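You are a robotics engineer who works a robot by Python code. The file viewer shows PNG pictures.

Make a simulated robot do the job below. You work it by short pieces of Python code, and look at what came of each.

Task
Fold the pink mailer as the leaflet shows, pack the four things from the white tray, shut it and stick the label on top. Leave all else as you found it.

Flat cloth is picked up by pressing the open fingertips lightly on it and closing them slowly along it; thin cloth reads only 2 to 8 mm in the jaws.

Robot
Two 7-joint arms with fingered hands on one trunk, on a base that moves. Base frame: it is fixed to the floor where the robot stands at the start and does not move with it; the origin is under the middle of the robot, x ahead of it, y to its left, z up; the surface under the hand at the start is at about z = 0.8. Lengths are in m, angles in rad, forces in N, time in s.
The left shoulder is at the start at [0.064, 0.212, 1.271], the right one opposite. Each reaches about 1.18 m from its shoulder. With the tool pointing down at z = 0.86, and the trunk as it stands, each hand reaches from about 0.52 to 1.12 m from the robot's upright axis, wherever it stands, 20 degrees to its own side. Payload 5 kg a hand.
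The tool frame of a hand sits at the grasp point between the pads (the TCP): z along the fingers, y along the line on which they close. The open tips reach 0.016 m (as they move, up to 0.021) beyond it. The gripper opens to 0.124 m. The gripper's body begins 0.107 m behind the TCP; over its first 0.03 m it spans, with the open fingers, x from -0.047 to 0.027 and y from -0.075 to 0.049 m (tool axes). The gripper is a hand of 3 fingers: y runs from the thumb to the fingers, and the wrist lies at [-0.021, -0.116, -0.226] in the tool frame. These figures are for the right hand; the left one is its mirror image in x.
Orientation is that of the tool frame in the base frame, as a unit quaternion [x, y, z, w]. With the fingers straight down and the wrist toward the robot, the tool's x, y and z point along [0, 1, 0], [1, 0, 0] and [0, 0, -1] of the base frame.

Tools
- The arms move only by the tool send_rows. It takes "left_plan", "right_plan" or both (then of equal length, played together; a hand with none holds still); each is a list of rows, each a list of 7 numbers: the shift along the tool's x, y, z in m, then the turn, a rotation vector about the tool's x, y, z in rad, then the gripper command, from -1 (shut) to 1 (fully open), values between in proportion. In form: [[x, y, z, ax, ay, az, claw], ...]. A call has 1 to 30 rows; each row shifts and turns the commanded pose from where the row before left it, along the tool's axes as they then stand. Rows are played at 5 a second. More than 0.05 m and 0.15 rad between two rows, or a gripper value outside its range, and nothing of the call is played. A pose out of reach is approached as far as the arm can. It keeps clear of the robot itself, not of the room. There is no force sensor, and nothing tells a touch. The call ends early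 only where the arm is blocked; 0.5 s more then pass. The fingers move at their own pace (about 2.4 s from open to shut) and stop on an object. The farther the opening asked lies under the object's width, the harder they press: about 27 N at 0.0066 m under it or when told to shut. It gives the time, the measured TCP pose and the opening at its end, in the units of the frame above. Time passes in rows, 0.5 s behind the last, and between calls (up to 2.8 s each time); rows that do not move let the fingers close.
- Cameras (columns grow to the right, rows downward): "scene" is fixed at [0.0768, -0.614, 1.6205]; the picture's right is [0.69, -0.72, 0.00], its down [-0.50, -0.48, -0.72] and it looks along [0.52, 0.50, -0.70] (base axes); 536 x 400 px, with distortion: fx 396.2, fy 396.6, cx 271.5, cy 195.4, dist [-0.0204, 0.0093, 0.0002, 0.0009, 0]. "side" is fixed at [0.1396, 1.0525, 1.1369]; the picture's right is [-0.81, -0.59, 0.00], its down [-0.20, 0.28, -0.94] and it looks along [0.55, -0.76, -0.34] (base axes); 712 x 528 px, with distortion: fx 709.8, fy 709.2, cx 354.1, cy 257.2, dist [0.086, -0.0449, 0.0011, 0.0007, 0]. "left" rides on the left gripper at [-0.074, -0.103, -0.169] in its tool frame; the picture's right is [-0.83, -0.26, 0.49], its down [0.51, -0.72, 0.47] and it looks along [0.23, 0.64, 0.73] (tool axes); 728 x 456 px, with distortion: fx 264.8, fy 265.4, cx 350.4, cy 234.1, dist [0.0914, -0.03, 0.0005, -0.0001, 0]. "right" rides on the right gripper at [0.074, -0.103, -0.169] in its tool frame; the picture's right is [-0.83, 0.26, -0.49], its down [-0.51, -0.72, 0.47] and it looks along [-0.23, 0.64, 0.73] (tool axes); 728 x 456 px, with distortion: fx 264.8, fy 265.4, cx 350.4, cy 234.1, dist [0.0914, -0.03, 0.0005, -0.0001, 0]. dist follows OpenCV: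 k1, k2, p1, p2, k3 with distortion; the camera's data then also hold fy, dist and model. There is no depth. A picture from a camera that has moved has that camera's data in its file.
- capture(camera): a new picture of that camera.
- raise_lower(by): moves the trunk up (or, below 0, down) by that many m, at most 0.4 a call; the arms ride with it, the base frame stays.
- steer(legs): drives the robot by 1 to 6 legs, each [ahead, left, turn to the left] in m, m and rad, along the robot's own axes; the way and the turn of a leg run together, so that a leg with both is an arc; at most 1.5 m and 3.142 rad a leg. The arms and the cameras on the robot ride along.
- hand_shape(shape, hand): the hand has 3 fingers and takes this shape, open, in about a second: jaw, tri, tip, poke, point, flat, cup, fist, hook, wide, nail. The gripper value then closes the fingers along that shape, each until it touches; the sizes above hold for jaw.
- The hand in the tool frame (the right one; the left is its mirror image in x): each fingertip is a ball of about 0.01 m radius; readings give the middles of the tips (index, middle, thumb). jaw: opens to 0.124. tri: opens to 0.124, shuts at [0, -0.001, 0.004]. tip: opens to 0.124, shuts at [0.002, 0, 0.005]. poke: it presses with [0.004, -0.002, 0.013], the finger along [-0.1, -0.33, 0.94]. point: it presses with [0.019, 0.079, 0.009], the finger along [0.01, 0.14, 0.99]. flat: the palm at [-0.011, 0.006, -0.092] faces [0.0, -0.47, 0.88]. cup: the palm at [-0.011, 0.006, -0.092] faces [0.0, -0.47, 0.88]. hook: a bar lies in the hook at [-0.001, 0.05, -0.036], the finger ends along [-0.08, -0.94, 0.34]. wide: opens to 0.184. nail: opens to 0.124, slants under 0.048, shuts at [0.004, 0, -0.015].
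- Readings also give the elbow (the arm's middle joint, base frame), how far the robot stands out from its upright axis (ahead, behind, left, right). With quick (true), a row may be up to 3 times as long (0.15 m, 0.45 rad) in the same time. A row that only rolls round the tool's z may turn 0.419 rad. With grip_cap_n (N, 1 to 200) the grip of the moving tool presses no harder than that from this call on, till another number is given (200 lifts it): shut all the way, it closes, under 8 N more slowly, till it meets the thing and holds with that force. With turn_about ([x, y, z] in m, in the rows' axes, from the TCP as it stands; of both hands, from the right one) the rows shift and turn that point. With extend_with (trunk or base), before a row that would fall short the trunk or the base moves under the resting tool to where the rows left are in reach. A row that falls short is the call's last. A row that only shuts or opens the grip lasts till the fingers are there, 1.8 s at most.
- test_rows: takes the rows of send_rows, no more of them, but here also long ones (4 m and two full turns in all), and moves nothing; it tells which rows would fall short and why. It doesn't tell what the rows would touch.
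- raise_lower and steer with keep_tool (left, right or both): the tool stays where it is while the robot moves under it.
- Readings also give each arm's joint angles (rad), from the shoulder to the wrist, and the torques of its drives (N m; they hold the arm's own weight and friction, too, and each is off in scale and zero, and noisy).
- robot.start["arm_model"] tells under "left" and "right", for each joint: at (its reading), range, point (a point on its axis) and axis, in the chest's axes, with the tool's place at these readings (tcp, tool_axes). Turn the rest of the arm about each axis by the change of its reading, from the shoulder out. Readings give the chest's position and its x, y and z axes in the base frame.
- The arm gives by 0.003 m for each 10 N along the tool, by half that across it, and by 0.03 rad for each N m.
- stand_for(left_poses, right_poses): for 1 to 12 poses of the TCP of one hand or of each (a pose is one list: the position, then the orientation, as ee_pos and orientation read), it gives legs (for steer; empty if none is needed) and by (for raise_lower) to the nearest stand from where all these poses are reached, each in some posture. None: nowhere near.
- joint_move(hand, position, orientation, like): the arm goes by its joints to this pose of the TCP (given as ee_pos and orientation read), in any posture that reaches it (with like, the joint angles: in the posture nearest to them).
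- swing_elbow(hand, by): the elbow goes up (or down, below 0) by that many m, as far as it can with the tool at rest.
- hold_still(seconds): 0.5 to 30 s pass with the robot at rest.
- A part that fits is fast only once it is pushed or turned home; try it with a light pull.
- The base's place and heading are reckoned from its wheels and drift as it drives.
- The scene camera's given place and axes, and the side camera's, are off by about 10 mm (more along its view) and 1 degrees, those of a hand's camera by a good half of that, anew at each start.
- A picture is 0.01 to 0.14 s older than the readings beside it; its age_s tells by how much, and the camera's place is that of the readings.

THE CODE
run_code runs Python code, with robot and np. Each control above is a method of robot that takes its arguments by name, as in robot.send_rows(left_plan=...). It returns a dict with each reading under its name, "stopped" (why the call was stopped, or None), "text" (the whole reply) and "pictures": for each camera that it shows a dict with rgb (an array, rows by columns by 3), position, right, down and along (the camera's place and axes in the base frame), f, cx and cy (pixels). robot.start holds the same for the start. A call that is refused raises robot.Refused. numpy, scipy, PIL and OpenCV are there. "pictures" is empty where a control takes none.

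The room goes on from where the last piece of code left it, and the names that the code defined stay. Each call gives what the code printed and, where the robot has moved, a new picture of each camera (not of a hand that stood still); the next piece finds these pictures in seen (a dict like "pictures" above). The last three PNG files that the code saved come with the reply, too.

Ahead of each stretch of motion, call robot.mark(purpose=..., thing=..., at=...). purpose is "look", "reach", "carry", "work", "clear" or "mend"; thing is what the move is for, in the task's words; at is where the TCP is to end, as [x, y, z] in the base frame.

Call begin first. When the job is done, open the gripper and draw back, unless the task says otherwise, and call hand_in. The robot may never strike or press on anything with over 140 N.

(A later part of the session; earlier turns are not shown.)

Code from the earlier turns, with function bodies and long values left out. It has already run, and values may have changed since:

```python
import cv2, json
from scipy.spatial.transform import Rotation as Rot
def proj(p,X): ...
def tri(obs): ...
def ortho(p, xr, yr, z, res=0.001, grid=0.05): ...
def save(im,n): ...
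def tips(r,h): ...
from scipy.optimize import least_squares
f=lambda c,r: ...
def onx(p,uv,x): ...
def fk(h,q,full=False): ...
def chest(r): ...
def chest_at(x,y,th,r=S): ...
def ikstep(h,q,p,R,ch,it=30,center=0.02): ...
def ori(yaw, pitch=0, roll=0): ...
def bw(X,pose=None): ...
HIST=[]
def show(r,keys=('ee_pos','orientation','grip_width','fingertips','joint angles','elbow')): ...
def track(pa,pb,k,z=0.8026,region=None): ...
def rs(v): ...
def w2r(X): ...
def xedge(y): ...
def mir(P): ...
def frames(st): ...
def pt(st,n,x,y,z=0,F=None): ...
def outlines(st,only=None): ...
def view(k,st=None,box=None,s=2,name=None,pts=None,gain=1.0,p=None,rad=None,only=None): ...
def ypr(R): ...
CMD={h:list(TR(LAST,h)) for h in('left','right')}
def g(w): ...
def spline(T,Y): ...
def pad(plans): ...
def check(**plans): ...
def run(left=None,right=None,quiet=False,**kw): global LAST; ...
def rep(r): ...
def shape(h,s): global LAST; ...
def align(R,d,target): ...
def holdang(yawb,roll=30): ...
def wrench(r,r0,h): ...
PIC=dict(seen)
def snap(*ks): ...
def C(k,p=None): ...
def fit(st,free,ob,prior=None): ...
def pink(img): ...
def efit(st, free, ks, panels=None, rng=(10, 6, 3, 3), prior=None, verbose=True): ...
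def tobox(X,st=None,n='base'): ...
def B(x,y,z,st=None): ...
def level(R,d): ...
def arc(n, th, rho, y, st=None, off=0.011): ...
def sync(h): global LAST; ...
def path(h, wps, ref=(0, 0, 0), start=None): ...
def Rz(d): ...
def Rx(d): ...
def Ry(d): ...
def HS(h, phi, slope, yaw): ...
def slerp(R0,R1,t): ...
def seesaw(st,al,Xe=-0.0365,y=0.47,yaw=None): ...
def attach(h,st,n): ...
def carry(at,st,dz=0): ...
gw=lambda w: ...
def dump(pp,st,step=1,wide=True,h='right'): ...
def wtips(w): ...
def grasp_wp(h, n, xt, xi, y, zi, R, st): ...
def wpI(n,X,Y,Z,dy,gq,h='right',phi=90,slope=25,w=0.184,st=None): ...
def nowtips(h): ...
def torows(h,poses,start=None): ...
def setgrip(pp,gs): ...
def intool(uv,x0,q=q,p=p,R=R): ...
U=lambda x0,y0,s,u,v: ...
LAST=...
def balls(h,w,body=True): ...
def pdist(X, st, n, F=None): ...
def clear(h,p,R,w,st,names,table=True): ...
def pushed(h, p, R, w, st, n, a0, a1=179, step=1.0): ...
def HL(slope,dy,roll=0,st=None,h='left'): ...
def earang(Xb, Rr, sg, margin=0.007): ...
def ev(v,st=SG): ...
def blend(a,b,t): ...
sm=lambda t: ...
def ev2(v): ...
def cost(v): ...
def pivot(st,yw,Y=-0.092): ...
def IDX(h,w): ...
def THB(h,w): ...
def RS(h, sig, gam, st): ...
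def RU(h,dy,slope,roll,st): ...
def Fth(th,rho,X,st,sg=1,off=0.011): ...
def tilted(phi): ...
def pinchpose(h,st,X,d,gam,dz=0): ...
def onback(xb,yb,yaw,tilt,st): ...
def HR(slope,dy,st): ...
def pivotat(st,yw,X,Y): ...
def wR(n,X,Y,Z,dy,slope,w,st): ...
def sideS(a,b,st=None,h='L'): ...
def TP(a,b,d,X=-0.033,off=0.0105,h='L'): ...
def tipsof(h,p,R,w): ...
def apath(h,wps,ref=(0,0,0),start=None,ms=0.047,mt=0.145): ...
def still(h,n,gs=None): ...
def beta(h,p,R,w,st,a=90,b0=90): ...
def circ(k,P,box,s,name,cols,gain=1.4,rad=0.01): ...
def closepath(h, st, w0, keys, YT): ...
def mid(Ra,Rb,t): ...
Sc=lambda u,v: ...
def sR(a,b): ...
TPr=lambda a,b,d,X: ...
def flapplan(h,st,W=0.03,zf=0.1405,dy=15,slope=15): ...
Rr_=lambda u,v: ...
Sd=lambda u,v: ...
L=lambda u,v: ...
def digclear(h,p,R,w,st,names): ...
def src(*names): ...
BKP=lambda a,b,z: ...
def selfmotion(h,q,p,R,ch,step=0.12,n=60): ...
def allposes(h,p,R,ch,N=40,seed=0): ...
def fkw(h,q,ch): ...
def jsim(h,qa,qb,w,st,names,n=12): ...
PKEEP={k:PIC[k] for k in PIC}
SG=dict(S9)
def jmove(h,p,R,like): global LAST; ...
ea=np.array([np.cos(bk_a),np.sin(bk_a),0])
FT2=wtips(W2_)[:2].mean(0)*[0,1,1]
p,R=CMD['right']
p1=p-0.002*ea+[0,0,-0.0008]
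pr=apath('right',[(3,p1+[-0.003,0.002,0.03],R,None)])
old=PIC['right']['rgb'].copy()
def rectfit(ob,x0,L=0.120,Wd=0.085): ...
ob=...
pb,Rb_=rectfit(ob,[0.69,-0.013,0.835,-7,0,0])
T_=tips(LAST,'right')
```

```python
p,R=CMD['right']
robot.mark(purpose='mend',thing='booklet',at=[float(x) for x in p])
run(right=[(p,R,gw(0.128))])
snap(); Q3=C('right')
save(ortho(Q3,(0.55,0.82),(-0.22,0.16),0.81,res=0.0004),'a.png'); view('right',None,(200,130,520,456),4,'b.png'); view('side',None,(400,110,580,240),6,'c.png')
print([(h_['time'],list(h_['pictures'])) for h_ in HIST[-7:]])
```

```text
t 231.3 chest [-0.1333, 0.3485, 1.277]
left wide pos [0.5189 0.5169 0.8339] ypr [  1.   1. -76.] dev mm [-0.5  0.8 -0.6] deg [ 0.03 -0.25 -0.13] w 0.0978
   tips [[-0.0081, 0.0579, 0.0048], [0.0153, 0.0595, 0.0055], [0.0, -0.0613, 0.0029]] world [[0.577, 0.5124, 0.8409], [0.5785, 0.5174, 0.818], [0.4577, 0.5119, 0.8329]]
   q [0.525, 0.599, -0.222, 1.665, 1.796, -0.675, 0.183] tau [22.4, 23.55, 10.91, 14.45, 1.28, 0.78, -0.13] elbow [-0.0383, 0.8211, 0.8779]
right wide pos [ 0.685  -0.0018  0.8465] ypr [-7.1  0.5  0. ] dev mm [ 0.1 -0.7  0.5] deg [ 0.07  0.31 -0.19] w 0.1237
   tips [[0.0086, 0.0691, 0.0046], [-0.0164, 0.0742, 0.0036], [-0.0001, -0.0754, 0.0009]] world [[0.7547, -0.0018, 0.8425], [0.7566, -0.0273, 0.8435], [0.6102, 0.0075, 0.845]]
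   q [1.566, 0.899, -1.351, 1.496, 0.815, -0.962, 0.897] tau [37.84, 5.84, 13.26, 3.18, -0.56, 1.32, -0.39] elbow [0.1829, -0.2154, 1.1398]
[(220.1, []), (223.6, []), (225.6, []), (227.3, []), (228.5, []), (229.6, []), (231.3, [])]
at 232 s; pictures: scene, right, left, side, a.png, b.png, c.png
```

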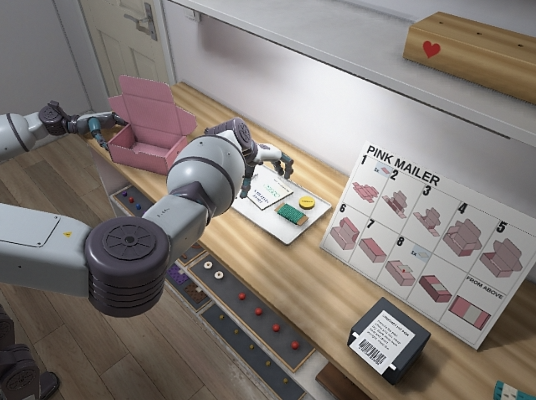

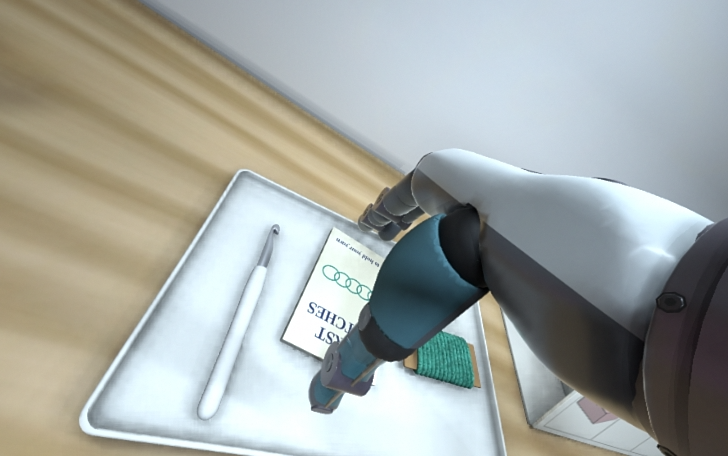

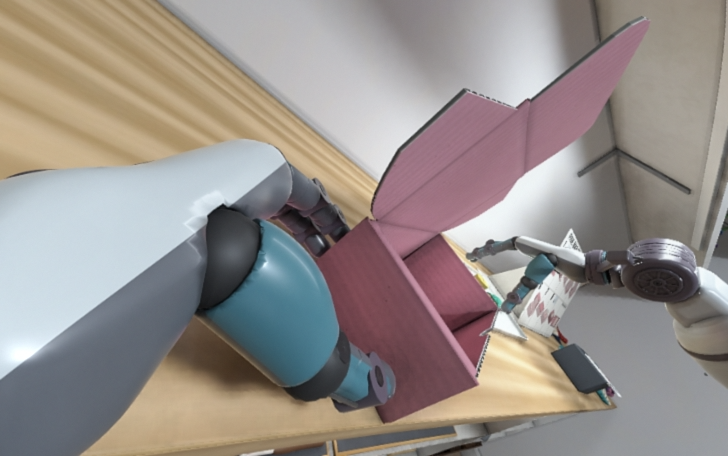

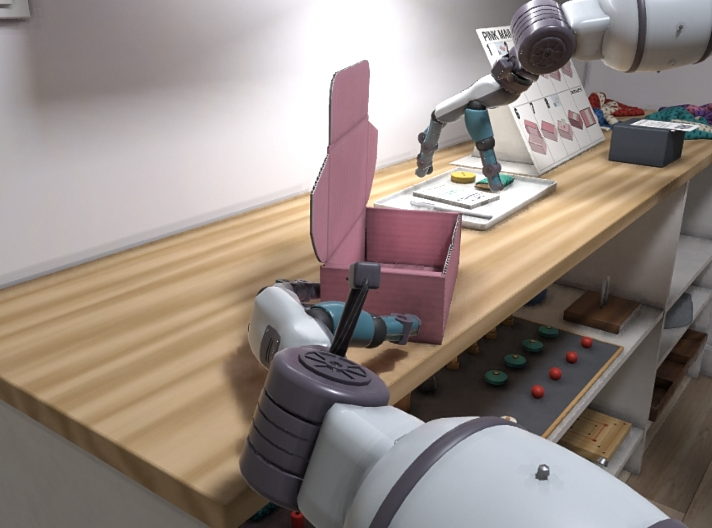

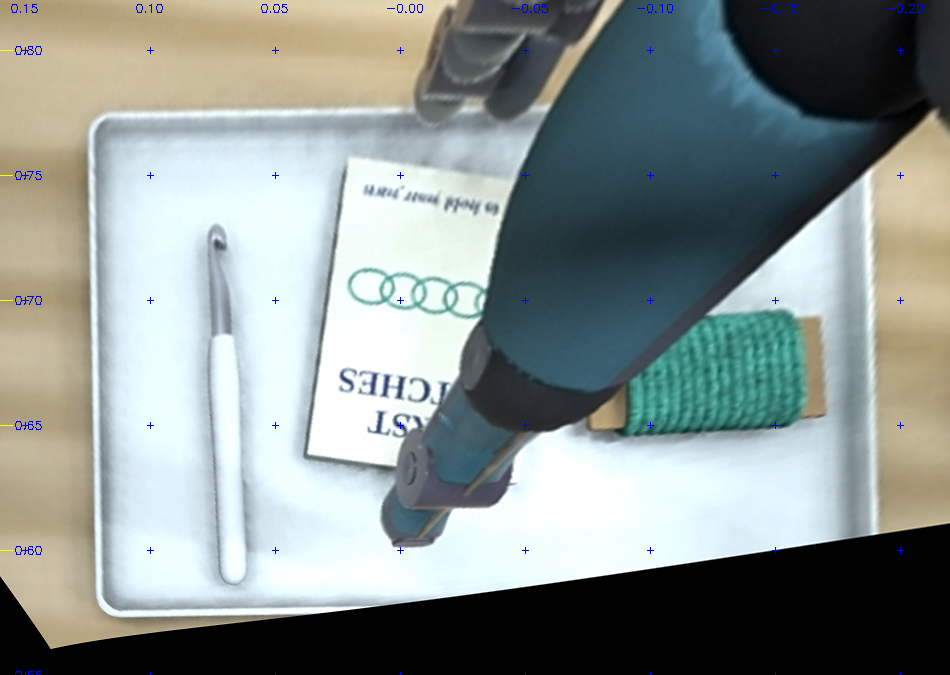

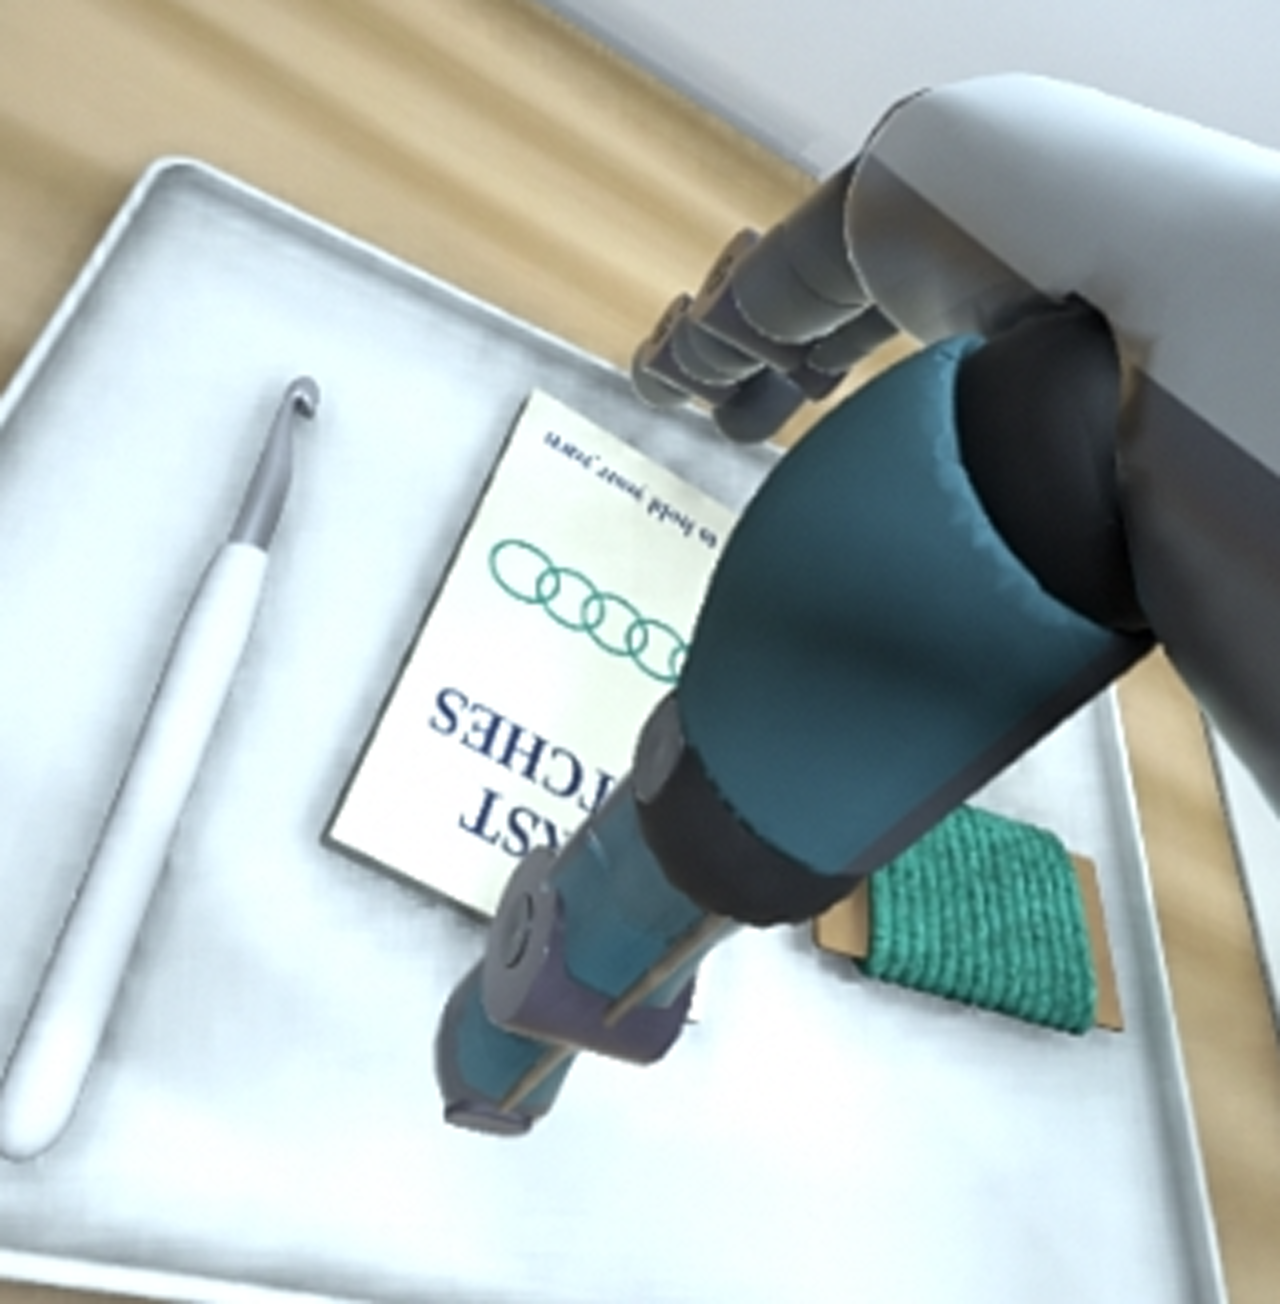

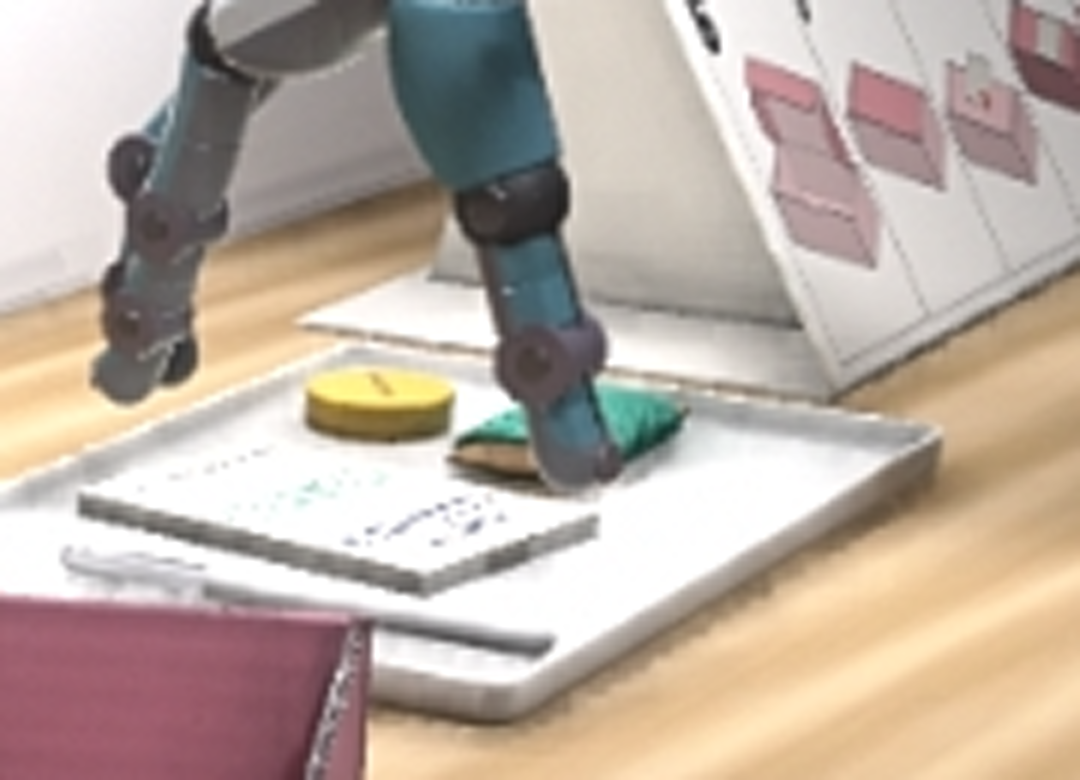

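```python
snap()
s=dict(SG); s.update(x=0.568,y=0.405,yaw=28)
for it in range(2): s=efit(s,['x','y','yaw'],['side','left','scene'],rng=(16,10,6,3),prior={'x':0.05,'y':0.05,'yaw':30})
s=efit(s,['x','y','yaw','back','front','lid','tuck','dustL','dustR'],['side','left','scene'],prior={'back':2,'front':2,'tuck':5,'dustL':5,'dustR':5,'lid':5}); S10=s
view('side',s,(230,40,520,400),3,'a.png',gain=1.3); view('left',s,None,2,'b.png',gain=1.3); view('scene',s,(50,50,230,200),6,'c.png')
print(np.round(tobox(tips(LAST,'left'),s),4))
```

```text
{'x': 0.5332, 'y': 0.3939, 'yaw': 34.7125} n 841 med 1.06 {'si:base': 15, 'si:front': 29, 'si:back': 4, 'si:lid': 7, 'si:tuck': 20, 'si:ebL': 1, 'si:dustL': 21, 'si:sideL': 27, 'si:spineL': 1, 'si:ebR': 4, 'si:dustR': 1, 'si:sideR': 33, 'si:spineR': 37, 'si:innerR': 18, 'le:base': 16, 'le:front': 33, 'le:back': 24, 'le:lid': 19, 'le:dustL': 26, 'le:sideL': 19, 'le:spineL': 2, 'le:ebR': 9, 'le:efR': 1, 'le:dustR': 1, 'le:sideR': 31, 'le:spineR': 38, 'le:innerR': 18, 'sc:base': 48, 'sc:front': 45, 'sc:back': 12, 'sc:lid': 3, 'sc:tuck': 47, 'sc:ebL': 5, 'sc:efL': 16, 'sc:dustL': 24, 'sc:sideL': 33, 'sc:spineL': 33, 'sc:innerL': 14, 'sc:ebR': 21, 'sc:efR': 9, 'sc:dustR': 29, 'sc:sideR': 24, 'sc:spineR': 1, 'sc:innerR': 22}
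{'x': 0.5333, 'y': 0.3939, 'yaw': 34.8118} n 844 med 1.09 {'si:base': 15, 'si:front': 29, 'si:back': 4, 'si:lid': 5, 'si:tuck': 20, 'si:ebL': 1, 'si:dustL': 20, 'si:sideL': 27, 'si:spineL': 1, 'si:ebR': 5, 'si:dustR': 1, 'si:sideR': 33, 'si:spineR': 37, 'si:innerR': 18, 'le:base': 15, 'le:front': 33, 'le:back': 23, 'le:lid': 21, 'le:dustL': 29, 'le:sideL': 19, 'le:spineL': 2, 'le:ebR': 9, 'le:efR': 1, 'le:dustR': 1, 'le:sideR': 31, 'le:spineR': 38, 'le:innerR': 18, 'sc:base': 48, 'sc:front': 45, 'sc:back': 12, 'sc:lid': 3, 'sc:tuck': 47, 'sc:ebL': 5, 'sc:efL': 16, 'sc:dustL': 24, 'sc:sideL': 33, 'sc:spineL': 33, 'sc:innerL': 14, 'sc:ebR': 21, 'sc:efR': 9, 'sc:dustR': 29, 'sc:sideR': 24, 'sc:spineR': 1, 'sc:innerR': 24}
{'x': 0.5342, 'y': 0.3944, 'yaw': 33.8815, 'back': 92.9207, 'front': 88.6989, 'lid': 0.7491, 'tuck': -2.6592, 'dustL': 3.0995, 'dustR': 1.5663} n 843 med 0.84 {'si:base': 14, 'si:front': 38, 'si:back': 7, 'si:lid': 15, 'si:tuck': 9, 'si:ebL': 2, 'si:efL': 10, 'si:dustL': 10, 'si:sideL': 27, 'si:ebR': 2, 'si:efR': 1, 'si:dustR': 26, 'si:sideR': 33, 'si:spineR': 36, 'si:innerR': 18, 'le:base': 10, 'le:front': 33, 'le:back': 14, 'le:lid': 25, 'le:tuck': 2, 'le:dustL': 31, 'le:sideL': 11, 'le:spineL': 1, 'le:efR': 2, 'le:dustR': 5, 'le:sideR': 31, 'le:spineR': 37, 'le:innerR': 18, 'sc:base': 43, 'sc:front': 45, 'sc:back': 11, 'sc:lid': 3, 'sc:tuck': 47, 'sc:ebL': 6, 'sc:efL': 16, 'sc:dustL': 24, 'sc:sideL': 32, 'sc:spineL': 33, 'sc:innerL': 15, 'sc:ebR': 19, 'sc:efR': 9, 'sc:dustR': 28, 'sc:sideR': 20, 'sc:spineR': 1, 'sc:innerR': 23}
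[[0.1013 0.0741 0.0396]
 [0.1054 0.0775 0.0167]
 [0.002  0.1402 0.0317]]
at 234 s; pictures: a.png, b.png, c.png
```

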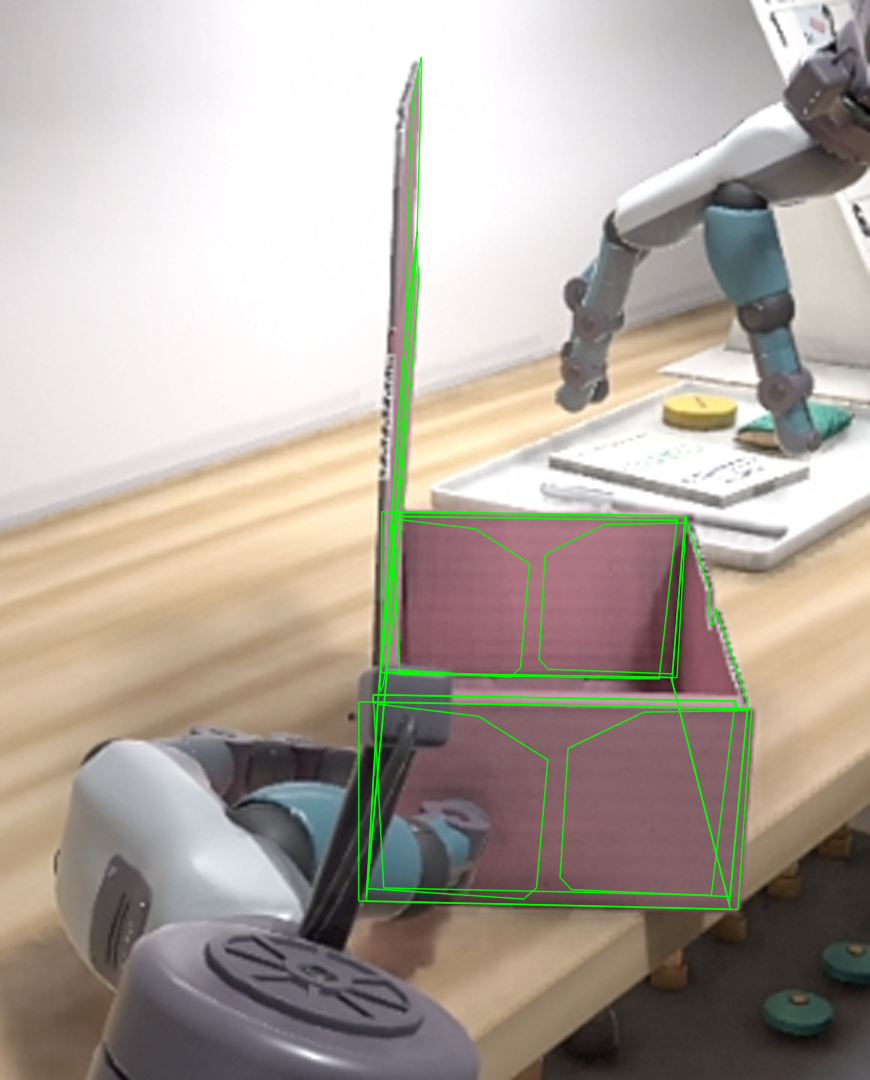

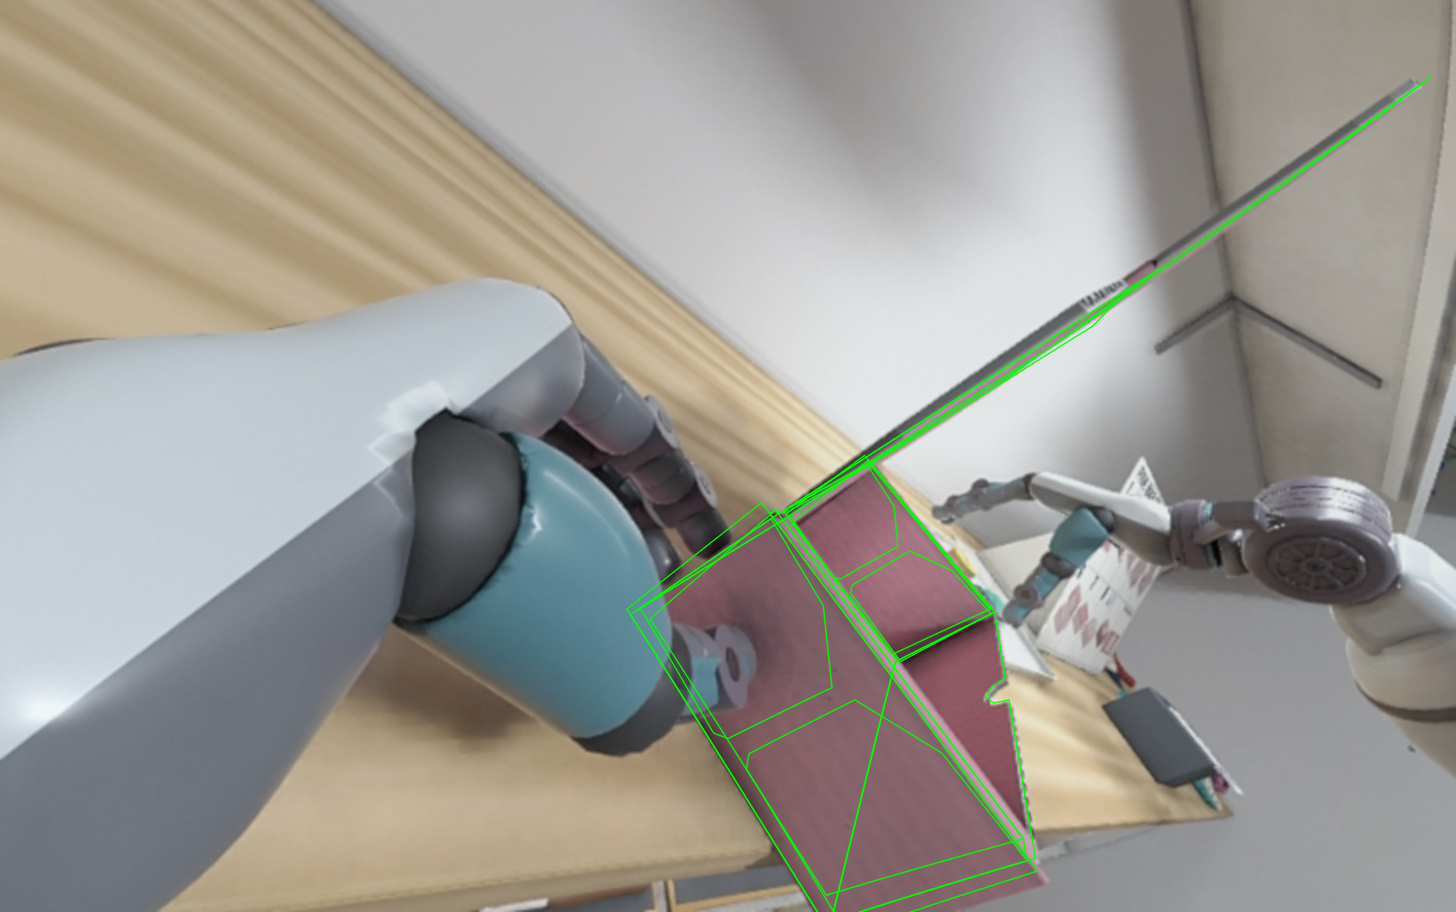

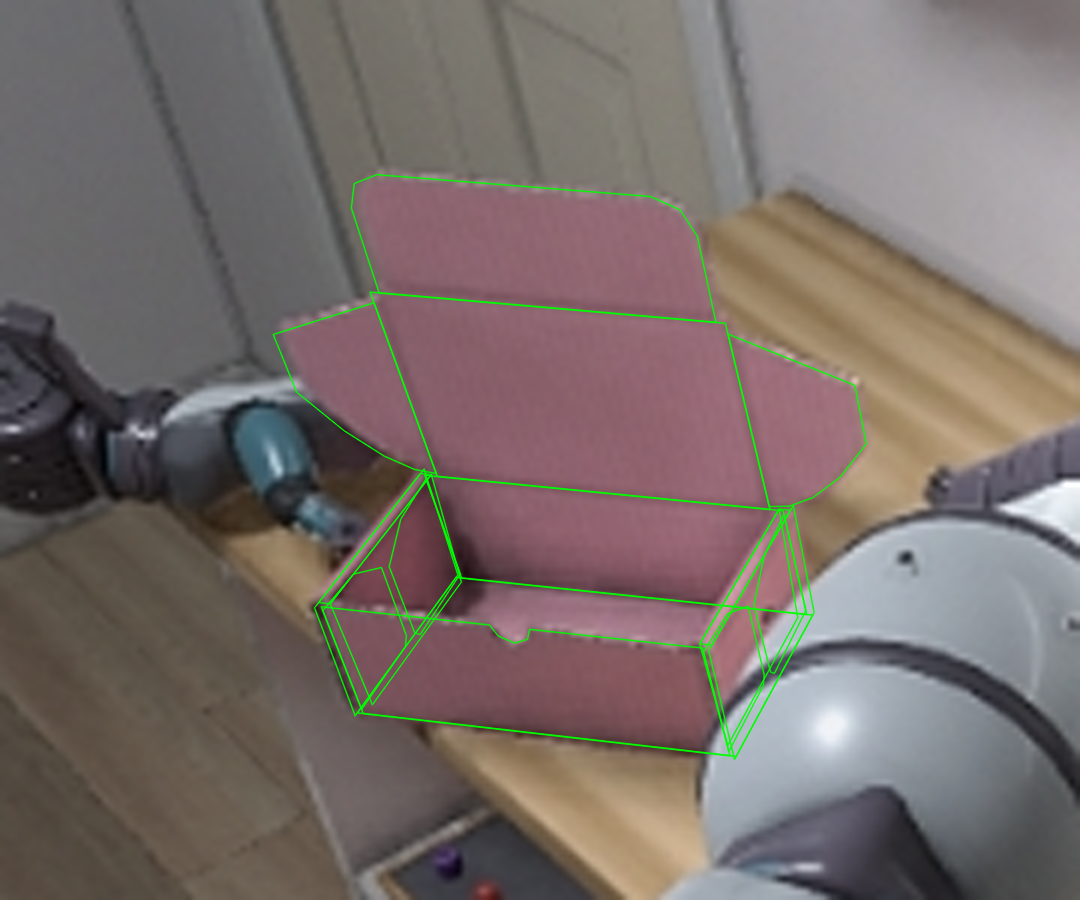

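```python
print(np.round(tobox(nowtips('left'),S10),4), np.round(nowtips('left'),4))
for X,Y in[(-.064,.109),(.064,.109),(.064,-.109),(-.064,-.109)]:
    c=B(X,Y,0,S10); print(np.round(c,3),'inside edge by',round(float(c[0]-xedge(c[1])),3))
print([round(float(xedge(y)),3) for y in(-0.5,0,0.3,0.5)])
# booklet thickness from the mid-fall picture
q=C('right'); top=pb+Rb_@np.array([-0.06,-0.0425,0])
for t in(0.005,0.007,0.009): print(t,(proj(q,top-Rb_[:,2]*t)-proj(q,top))*6)
im=cv2.resize(old[360:395,380:410],None,fx=24,fy=24,interpolation=cv2.INTER_CUBIC); save(im,'a.png')
for nm,uvr,uvs in[('near-left',U(200,130,4,328,836),U(400,110,6,425,575)),('far-left',U(200,130,4,533,389),U(400,110,6,79,495))]:
    print(nm,tri([(C('right'),uvr),(C('side'),uvs)]))
```

```text
[[0.0676 0.0939 0.0397]
 [0.0701 0.0994 0.0177]
 [0.033  0.1195 0.0327]] [[0.538 0.51  0.841]
 [0.537 0.516 0.819]
 [0.495 0.512 0.834]]
[0.42  0.449 0.8  ] inside edge by -0.025
[0.527 0.521 0.8  ] inside edge by 0.08
[0.648 0.34  0.8  ] inside edge by 0.204
[0.542 0.268 0.8  ] inside edge by 0.099
[0.429, 0.438, 0.443, 0.447]
0.005 [[-22.04226666   9.15447977]]
0.007 [[-30.64368598  12.73496445]]
0.009 [[-39.12599011  16.27035879]]
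near-left (array([0.6390598 , 0.03772541, 0.81008276]), [1.1012880767783046, 0.47077262186517727])
far-left (array([0.75848607, 0.02068795, 0.80875023]), [0.7852910485140147, 0.47758711445109925])
at 234 s; pictures: scene, left, side, a.png
```

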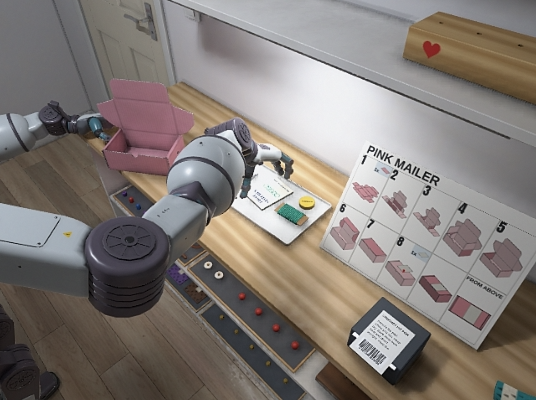

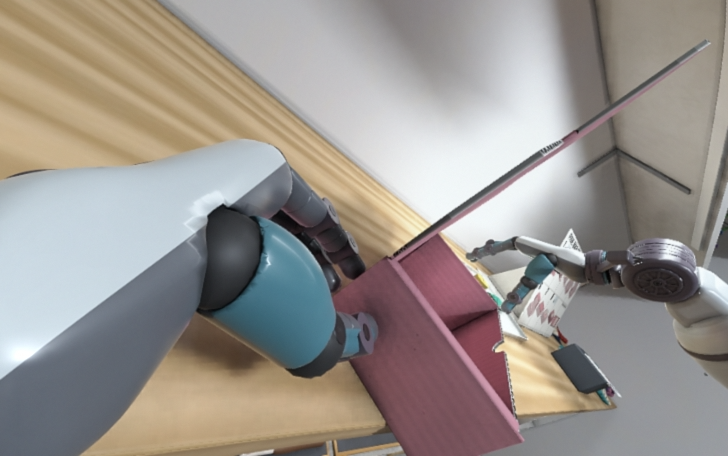

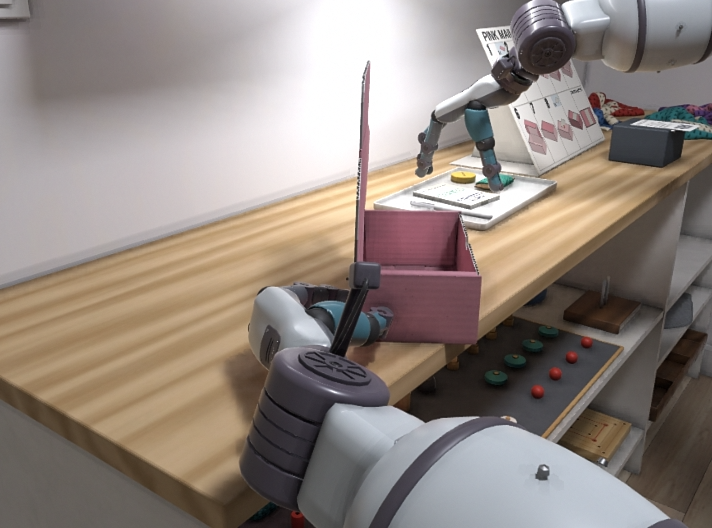

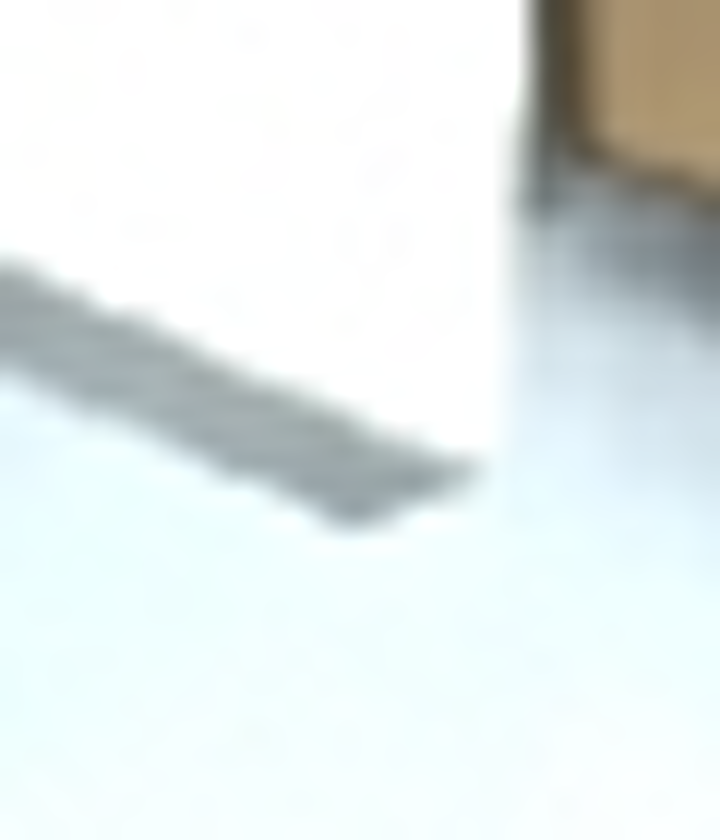

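```python
SG=dict(S10); ST=dict(S10)
LB=lambda X,Y,dy:(B(X,Y,0.034,S10),HL(14,dy,0,S10))
pl=apath('left',[(4,*LB(0.045,0.128,-22),gw(0.155)),(6,*LB(0.002,0.130,-3),None),(3,*LB(-0.002,0.095,0),None)],start=(*CMD['left'],gw(0.155)))
for i,(p,R,_) in enumerate(pl):
    w=min(0.155,0.025+0.055*max(0,(i+1)*0.2-0.1))
    print(np.round(tobox(p,S10),3),round(w,3),{k:v for k,v in clear('left',p,R,w,S10,['sideL','front','back','dustL','lid']).items() if v[0]<0.012})
bk_a=np.radians(-7.8); ea=np.array([np.cos(bk_a),np.sin(bk_a),0]); eb=np.array([-ea[1],ea[0],0])
bk_c=(np.array([0.698,0.0287,0])-0.0425*eb)[:2]; print(bk_c)
Rg=ori(-7.8,0.8,0)
pr=apath('right',[(3,BKP(0.0715,0.004,0.826),Rg,gw(0.128)),(2,BKP(0.0715,0.004,0.8137),Rg,None)],ref=FT2)
p,R,_=pr[-1]; print(np.round(p+wtips(0.128)@R.T,4))
pr=still('right',len(pl)-len(pr))+pr
check(left=pl,right=pr)
```

```text
[0.054 0.113 0.033] 0.031 {'sideL': (0.0032, 'm2'), 'back': (0.0019, 'i2'), 'table': (0.0073, 'm2')}
[0.052 0.118 0.033] 0.042 {'sideL': (0.0044, 'm2'), 'back': (0.0054, 'i2'), 'table': (0.0073, 'm2')}
[0.049 0.124 0.033] 0.053 {'sideL': (0.0049, 'i2'), 'back': (0.0084, 'i2'), 'table': (0.0073, 'm2')}
[0.045 0.128 0.033] 0.064 {'sideL': (0.0062, 'i2'), 'back': (0.0107, 'i2'), 'table': (0.0073, 'm2')}
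[0.039 0.131 0.033] 0.075 {'sideL': (0.0066, 'i2'), 'back': (0.0116, 'i2'), 'table': (0.0073, 'm2')}
[0.031 0.133 0.033] 0.086 {'sideL': (0.006, 'i2'), 'back': (0.0114, 'i2'), 'table': (0.0073, 'm2')}
[0.023 0.135 0.033] 0.097 {'sideL': (0.0055, 'i2'), 'back': (0.0112, 'i2'), 'table': (0.0073, 'm2')}
[0.014 0.135 0.033] 0.108 {'sideL': (0.0057, 'i2'), 'back': (0.0114, 'i2'), 'table': (0.0073, 'm2')}
[0.007 0.134 0.033] 0.118 {'sideL': (0.006, 'i2'), 'back': (0.0116, 'i2'), 'table': (0.0073, 'm2')}
[0.002 0.13  0.033] 0.13 {'sideL': (0.0072, 'i2'), 'table': (0.0079, 'm2')}
[-0.     0.12   0.033] 0.141 {'sideL': (0.0067, 'i2'), 'table': (0.0089, 'm2')}
[-0.002  0.105  0.033] 0.152 {'sideL': (0.0081, 'i2'), 'table': (0.01, 'm2')}
[-0.002  0.095  0.033] 0.155 {'sideL': (0.0049, 't1'), 'front': (0.0084, 't2'), 'table': (0.0103, 'm2')}
[ 0.69223209 -0.01340678]
[[ 0.7639 -0.0102  0.814 ]
 [ 0.7624 -0.0346  0.8134]
 [ 0.617   0.001   0.8139]]
left rows 13 max step 0.015 turn 0.066 ik err 0.0000 margin 0.48 elbow [-0.18  0.64  0.8 ] q [ 0.22  0.16 -0.04  2.03  0.61 -0.48  0.97]
right rows 13 max step 0.008 turn 0.007 ik err 0.0000 margin 1.02 elbow [ 0.18 -0.21  1.11] q [ 1.48  0.87 -1.27  1.44  0.77 -0.94  0.87]
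every row is in reach
left fingertips at the last pose, as now bent (base frame): [[0.499, 0.477, 0.841], [0.495, 0.481, 0.819], [0.461, 0.455, 0.834]]
right fingertips at the last pose, as now bent (base frame): [[0.761, -0.011, 0.813], [0.761, -0.035, 0.813], [0.616, 0.001, 0.814]]
at 234 s; pictures: scene, side
```

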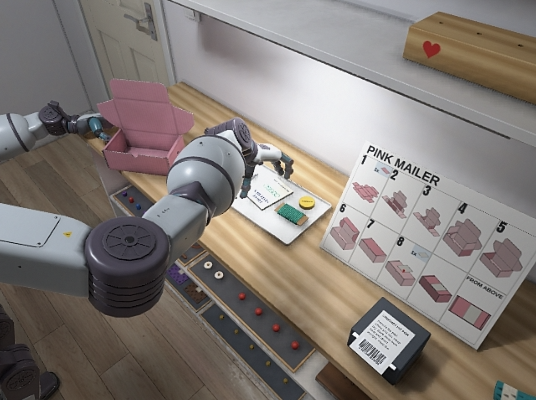

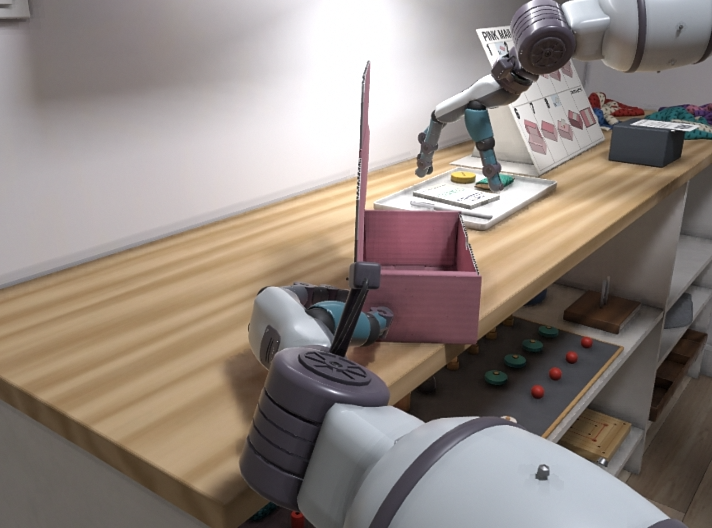

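```python
pl=apath('left',[(4,*LB(0.047,0.131,-23),gw(0.155)),(6,*LB(0.002,0.133,-3),None)],start=(*CMD['left'],gw(0.155)))
W3=0.132; FT3=wtips(W3)[:2].mean(0)*[0,1,1]
pr=apath('right',[(4,BKP(0.0715,0.004,0.830),Rg,gw(W3))],ref=FT3,start=(*CMD['right'],gw(W3)))
robot.mark(purpose='mend',thing='pink mailer and booklet',at=[float(x) for x in LB(-0.002,0.095,0)[0]])
run(left=pl,right=setgrip(still('right',len(pl)-len(pr)),[gw(W3)])+pr)
snap(); Q3=C('right')
save(ortho(Q3,(0.55,0.82),(-0.22,0.16),0.8115,res=0.0004),'a.png')
circ('right',list(tips(LAST,'right')),(280,170,440,420),5,'b.png',[(255,0,0),(0,255,0),(0,0,255)],gain=1.0)
s=efit(S10,['x','y','yaw'],['side','left','scene']); view('side',s,(230,40,520,400),3,'c.png',gain=1.3)
```

```text
t 236.3 chest [-0.1342, 0.3474, 1.2787]
left wide pos [0.4635 0.5067 0.8352] ypr [ 30.7   0.  -75.9] dev mm [1.8 0.8 0.7] deg [ 0.11  0.06 -0.19] w 0.155
   tips [[-0.0089, 0.0867, -0.0053], [0.0159, 0.0865, -0.0058], [-0.0001, -0.0882, -0.0068]] world [[0.5365, 0.5535, 0.8451], [0.533, 0.559, 0.8212], [0.3843, 0.4673, 0.837]]
   q [0.187, 0.311, -0.033, 2.03, 0.787, -0.435, 0.93] tau [11.96, 15.2, 5.7, 16.73, 0.6, 2.06, -0.24] elbow [-0.1859, 0.7046, 0.8159]
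right wide pos [ 0.6868 -0.0082  0.8306] ypr [-7.7  0.9 -0.2] dev mm [-1.8  0.7 -0.6] deg [-0.2  -0.08  0.1 ] w 0.1268
   tips [[0.0086, 0.0691, 0.0046], [-0.0161, 0.0765, 0.0029], [0.0004, -0.0757, 0.0009]] world [[0.7565, -0.009, 0.8271], [0.7605, -0.0344, 0.829], [0.6119, 0.0023, 0.8285]]
   q [1.546, 0.892, -1.351, 1.468, 0.792, -0.939, 0.902] tau [37.85, 6.05, 12.45, 4.47, -0.77, 1.48, -0.45] elbow [0.1816, -0.2157, 1.1361]
{'x': 0.5311, 'y': 0.3887, 'yaw': 34.7916} n 849 med 1.19 {'si:base': 6, 'si:front': 36, 'si:back': 19, 'si:lid': 3, 'si:efL': 8, 'si:dustL': 3, 'si:sideL': 17, 'si:spineL': 1, 'si:ebR': 3, 'si:efR': 3, 'si:sideR': 31, 'si:spineR': 35, 'si:innerR': 17, 'le:base': 50, 'le:front': 49, 'le:lid': 2, 'le:tuck': 22, 'le:dustL': 7, 'le:sideL': 38, 'le:spineL': 1, 'le:ebR': 1, 'le:efR': 6, 'le:dustR': 29, 'le:sideR': 26, 'le:spineR': 37, 'le:innerR': 18, 'sc:base': 56, 'sc:front': 46, 'sc:back': 12, 'sc:lid': 3, 'sc:tuck': 46, 'sc:ebL': 1, 'sc:efL': 16, 'sc:dustL': 22, 'sc:sideL': 27, 'sc:spineL': 27, 'sc:innerL': 13, 'sc:ebR': 19, 'sc:efR': 8, 'sc:dustR': 28, 'sc:sideR': 35, 'sc:spineR': 1, 'sc:innerR': 21}
at 236 s; pictures: scene, right, left, side, a.png, b.png, c.png
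```

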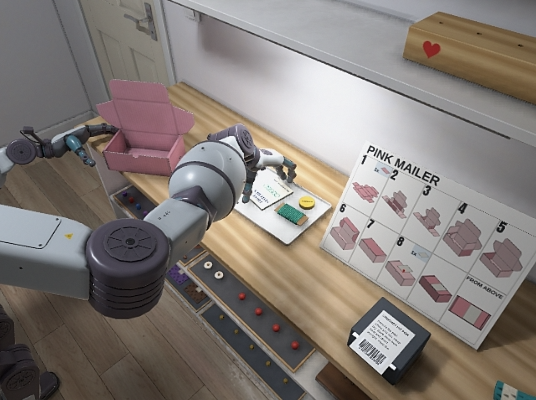

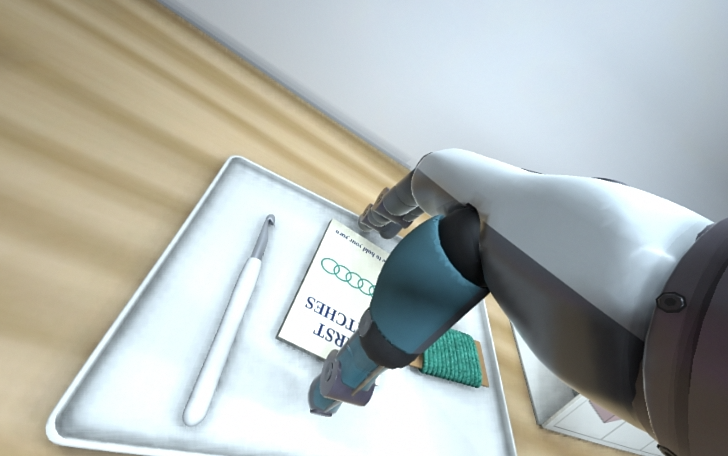

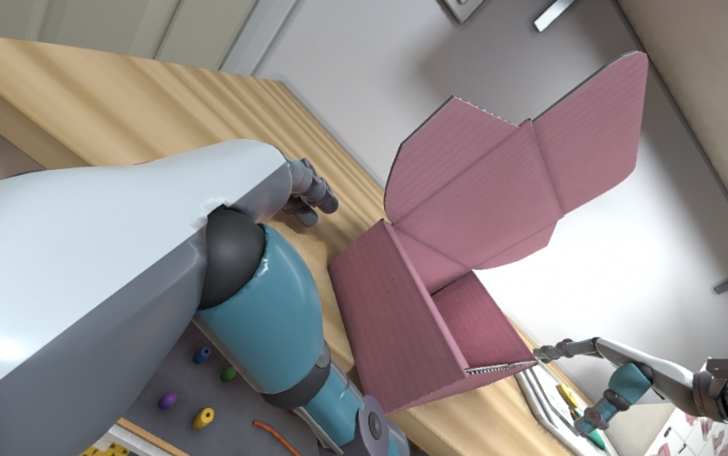

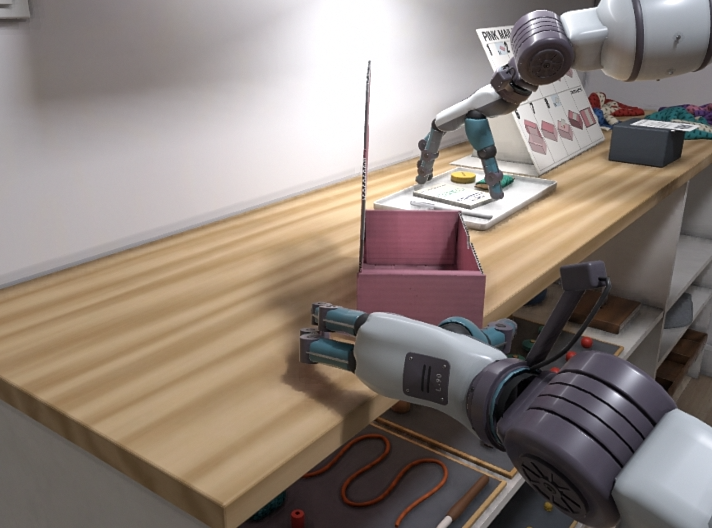

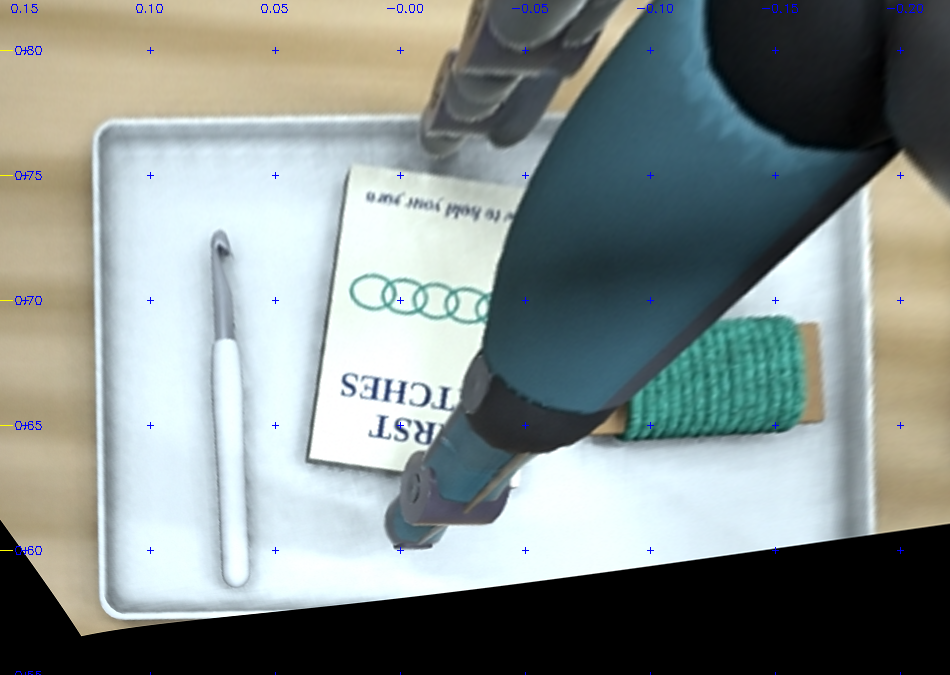

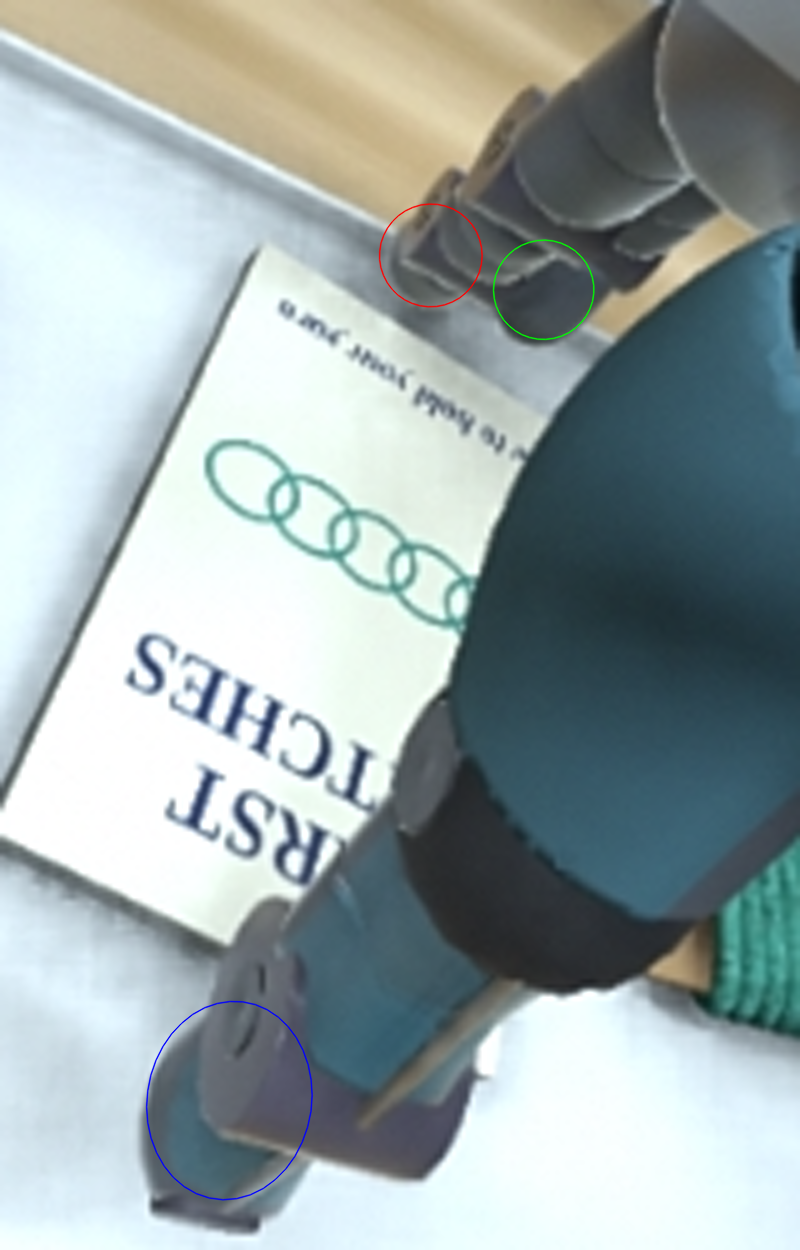

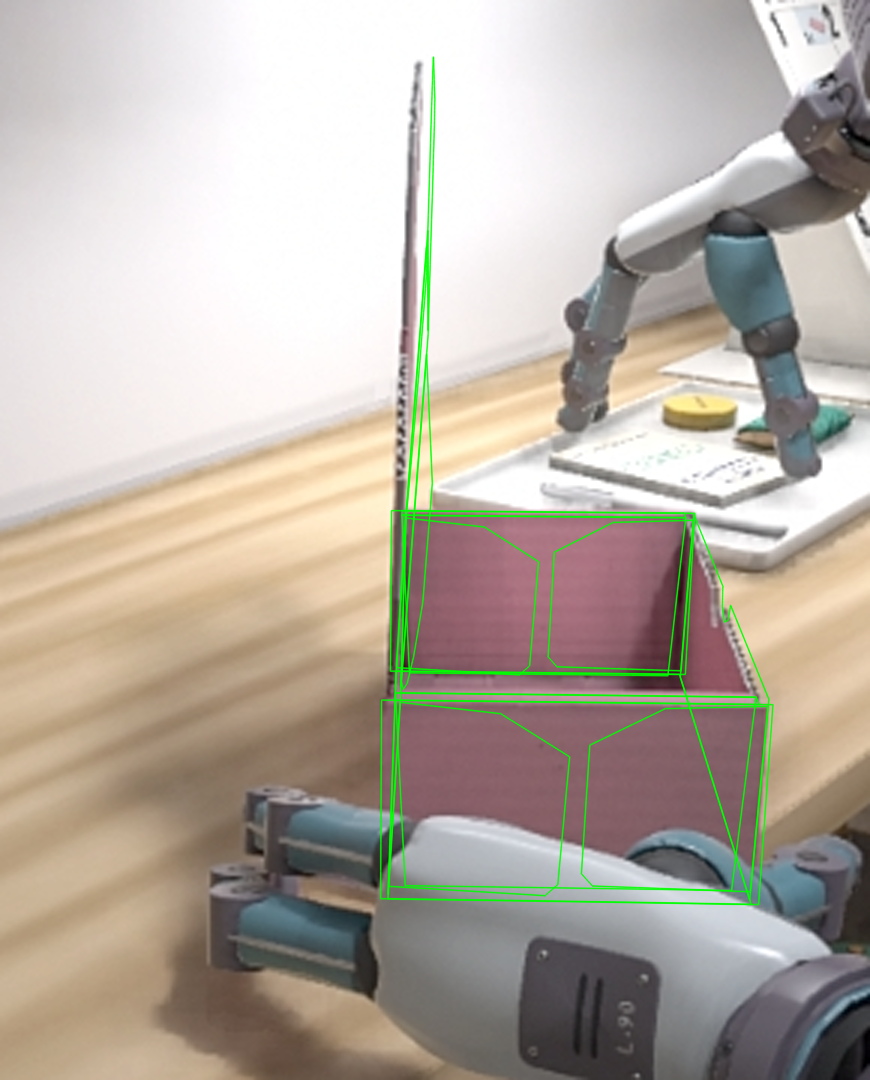

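```python
ims=[]
for i in range(6):
    snap('side'); ims.append(PIC['side']['rgb'].astype(float))
av=np.mean(ims,0).astype(np.uint8)
a=cv2.resize(av[110:200,400:460],None,fx=12,fy=12,interpolation=cv2.INTER_CUBIC); 
save(a,'a.png')
a=cv2.resize(PKEEP['side']['rgb'][20:130,400:490],None,fx=10,fy=10,interpolation=cv2.INTER_CUBIC); save(a,'b.png')
view('scene',None,(260,140,310,190),18,'c.png',gain=1.4)
```

```text
at 236 s; pictures: a.png, b.png, c.png
```

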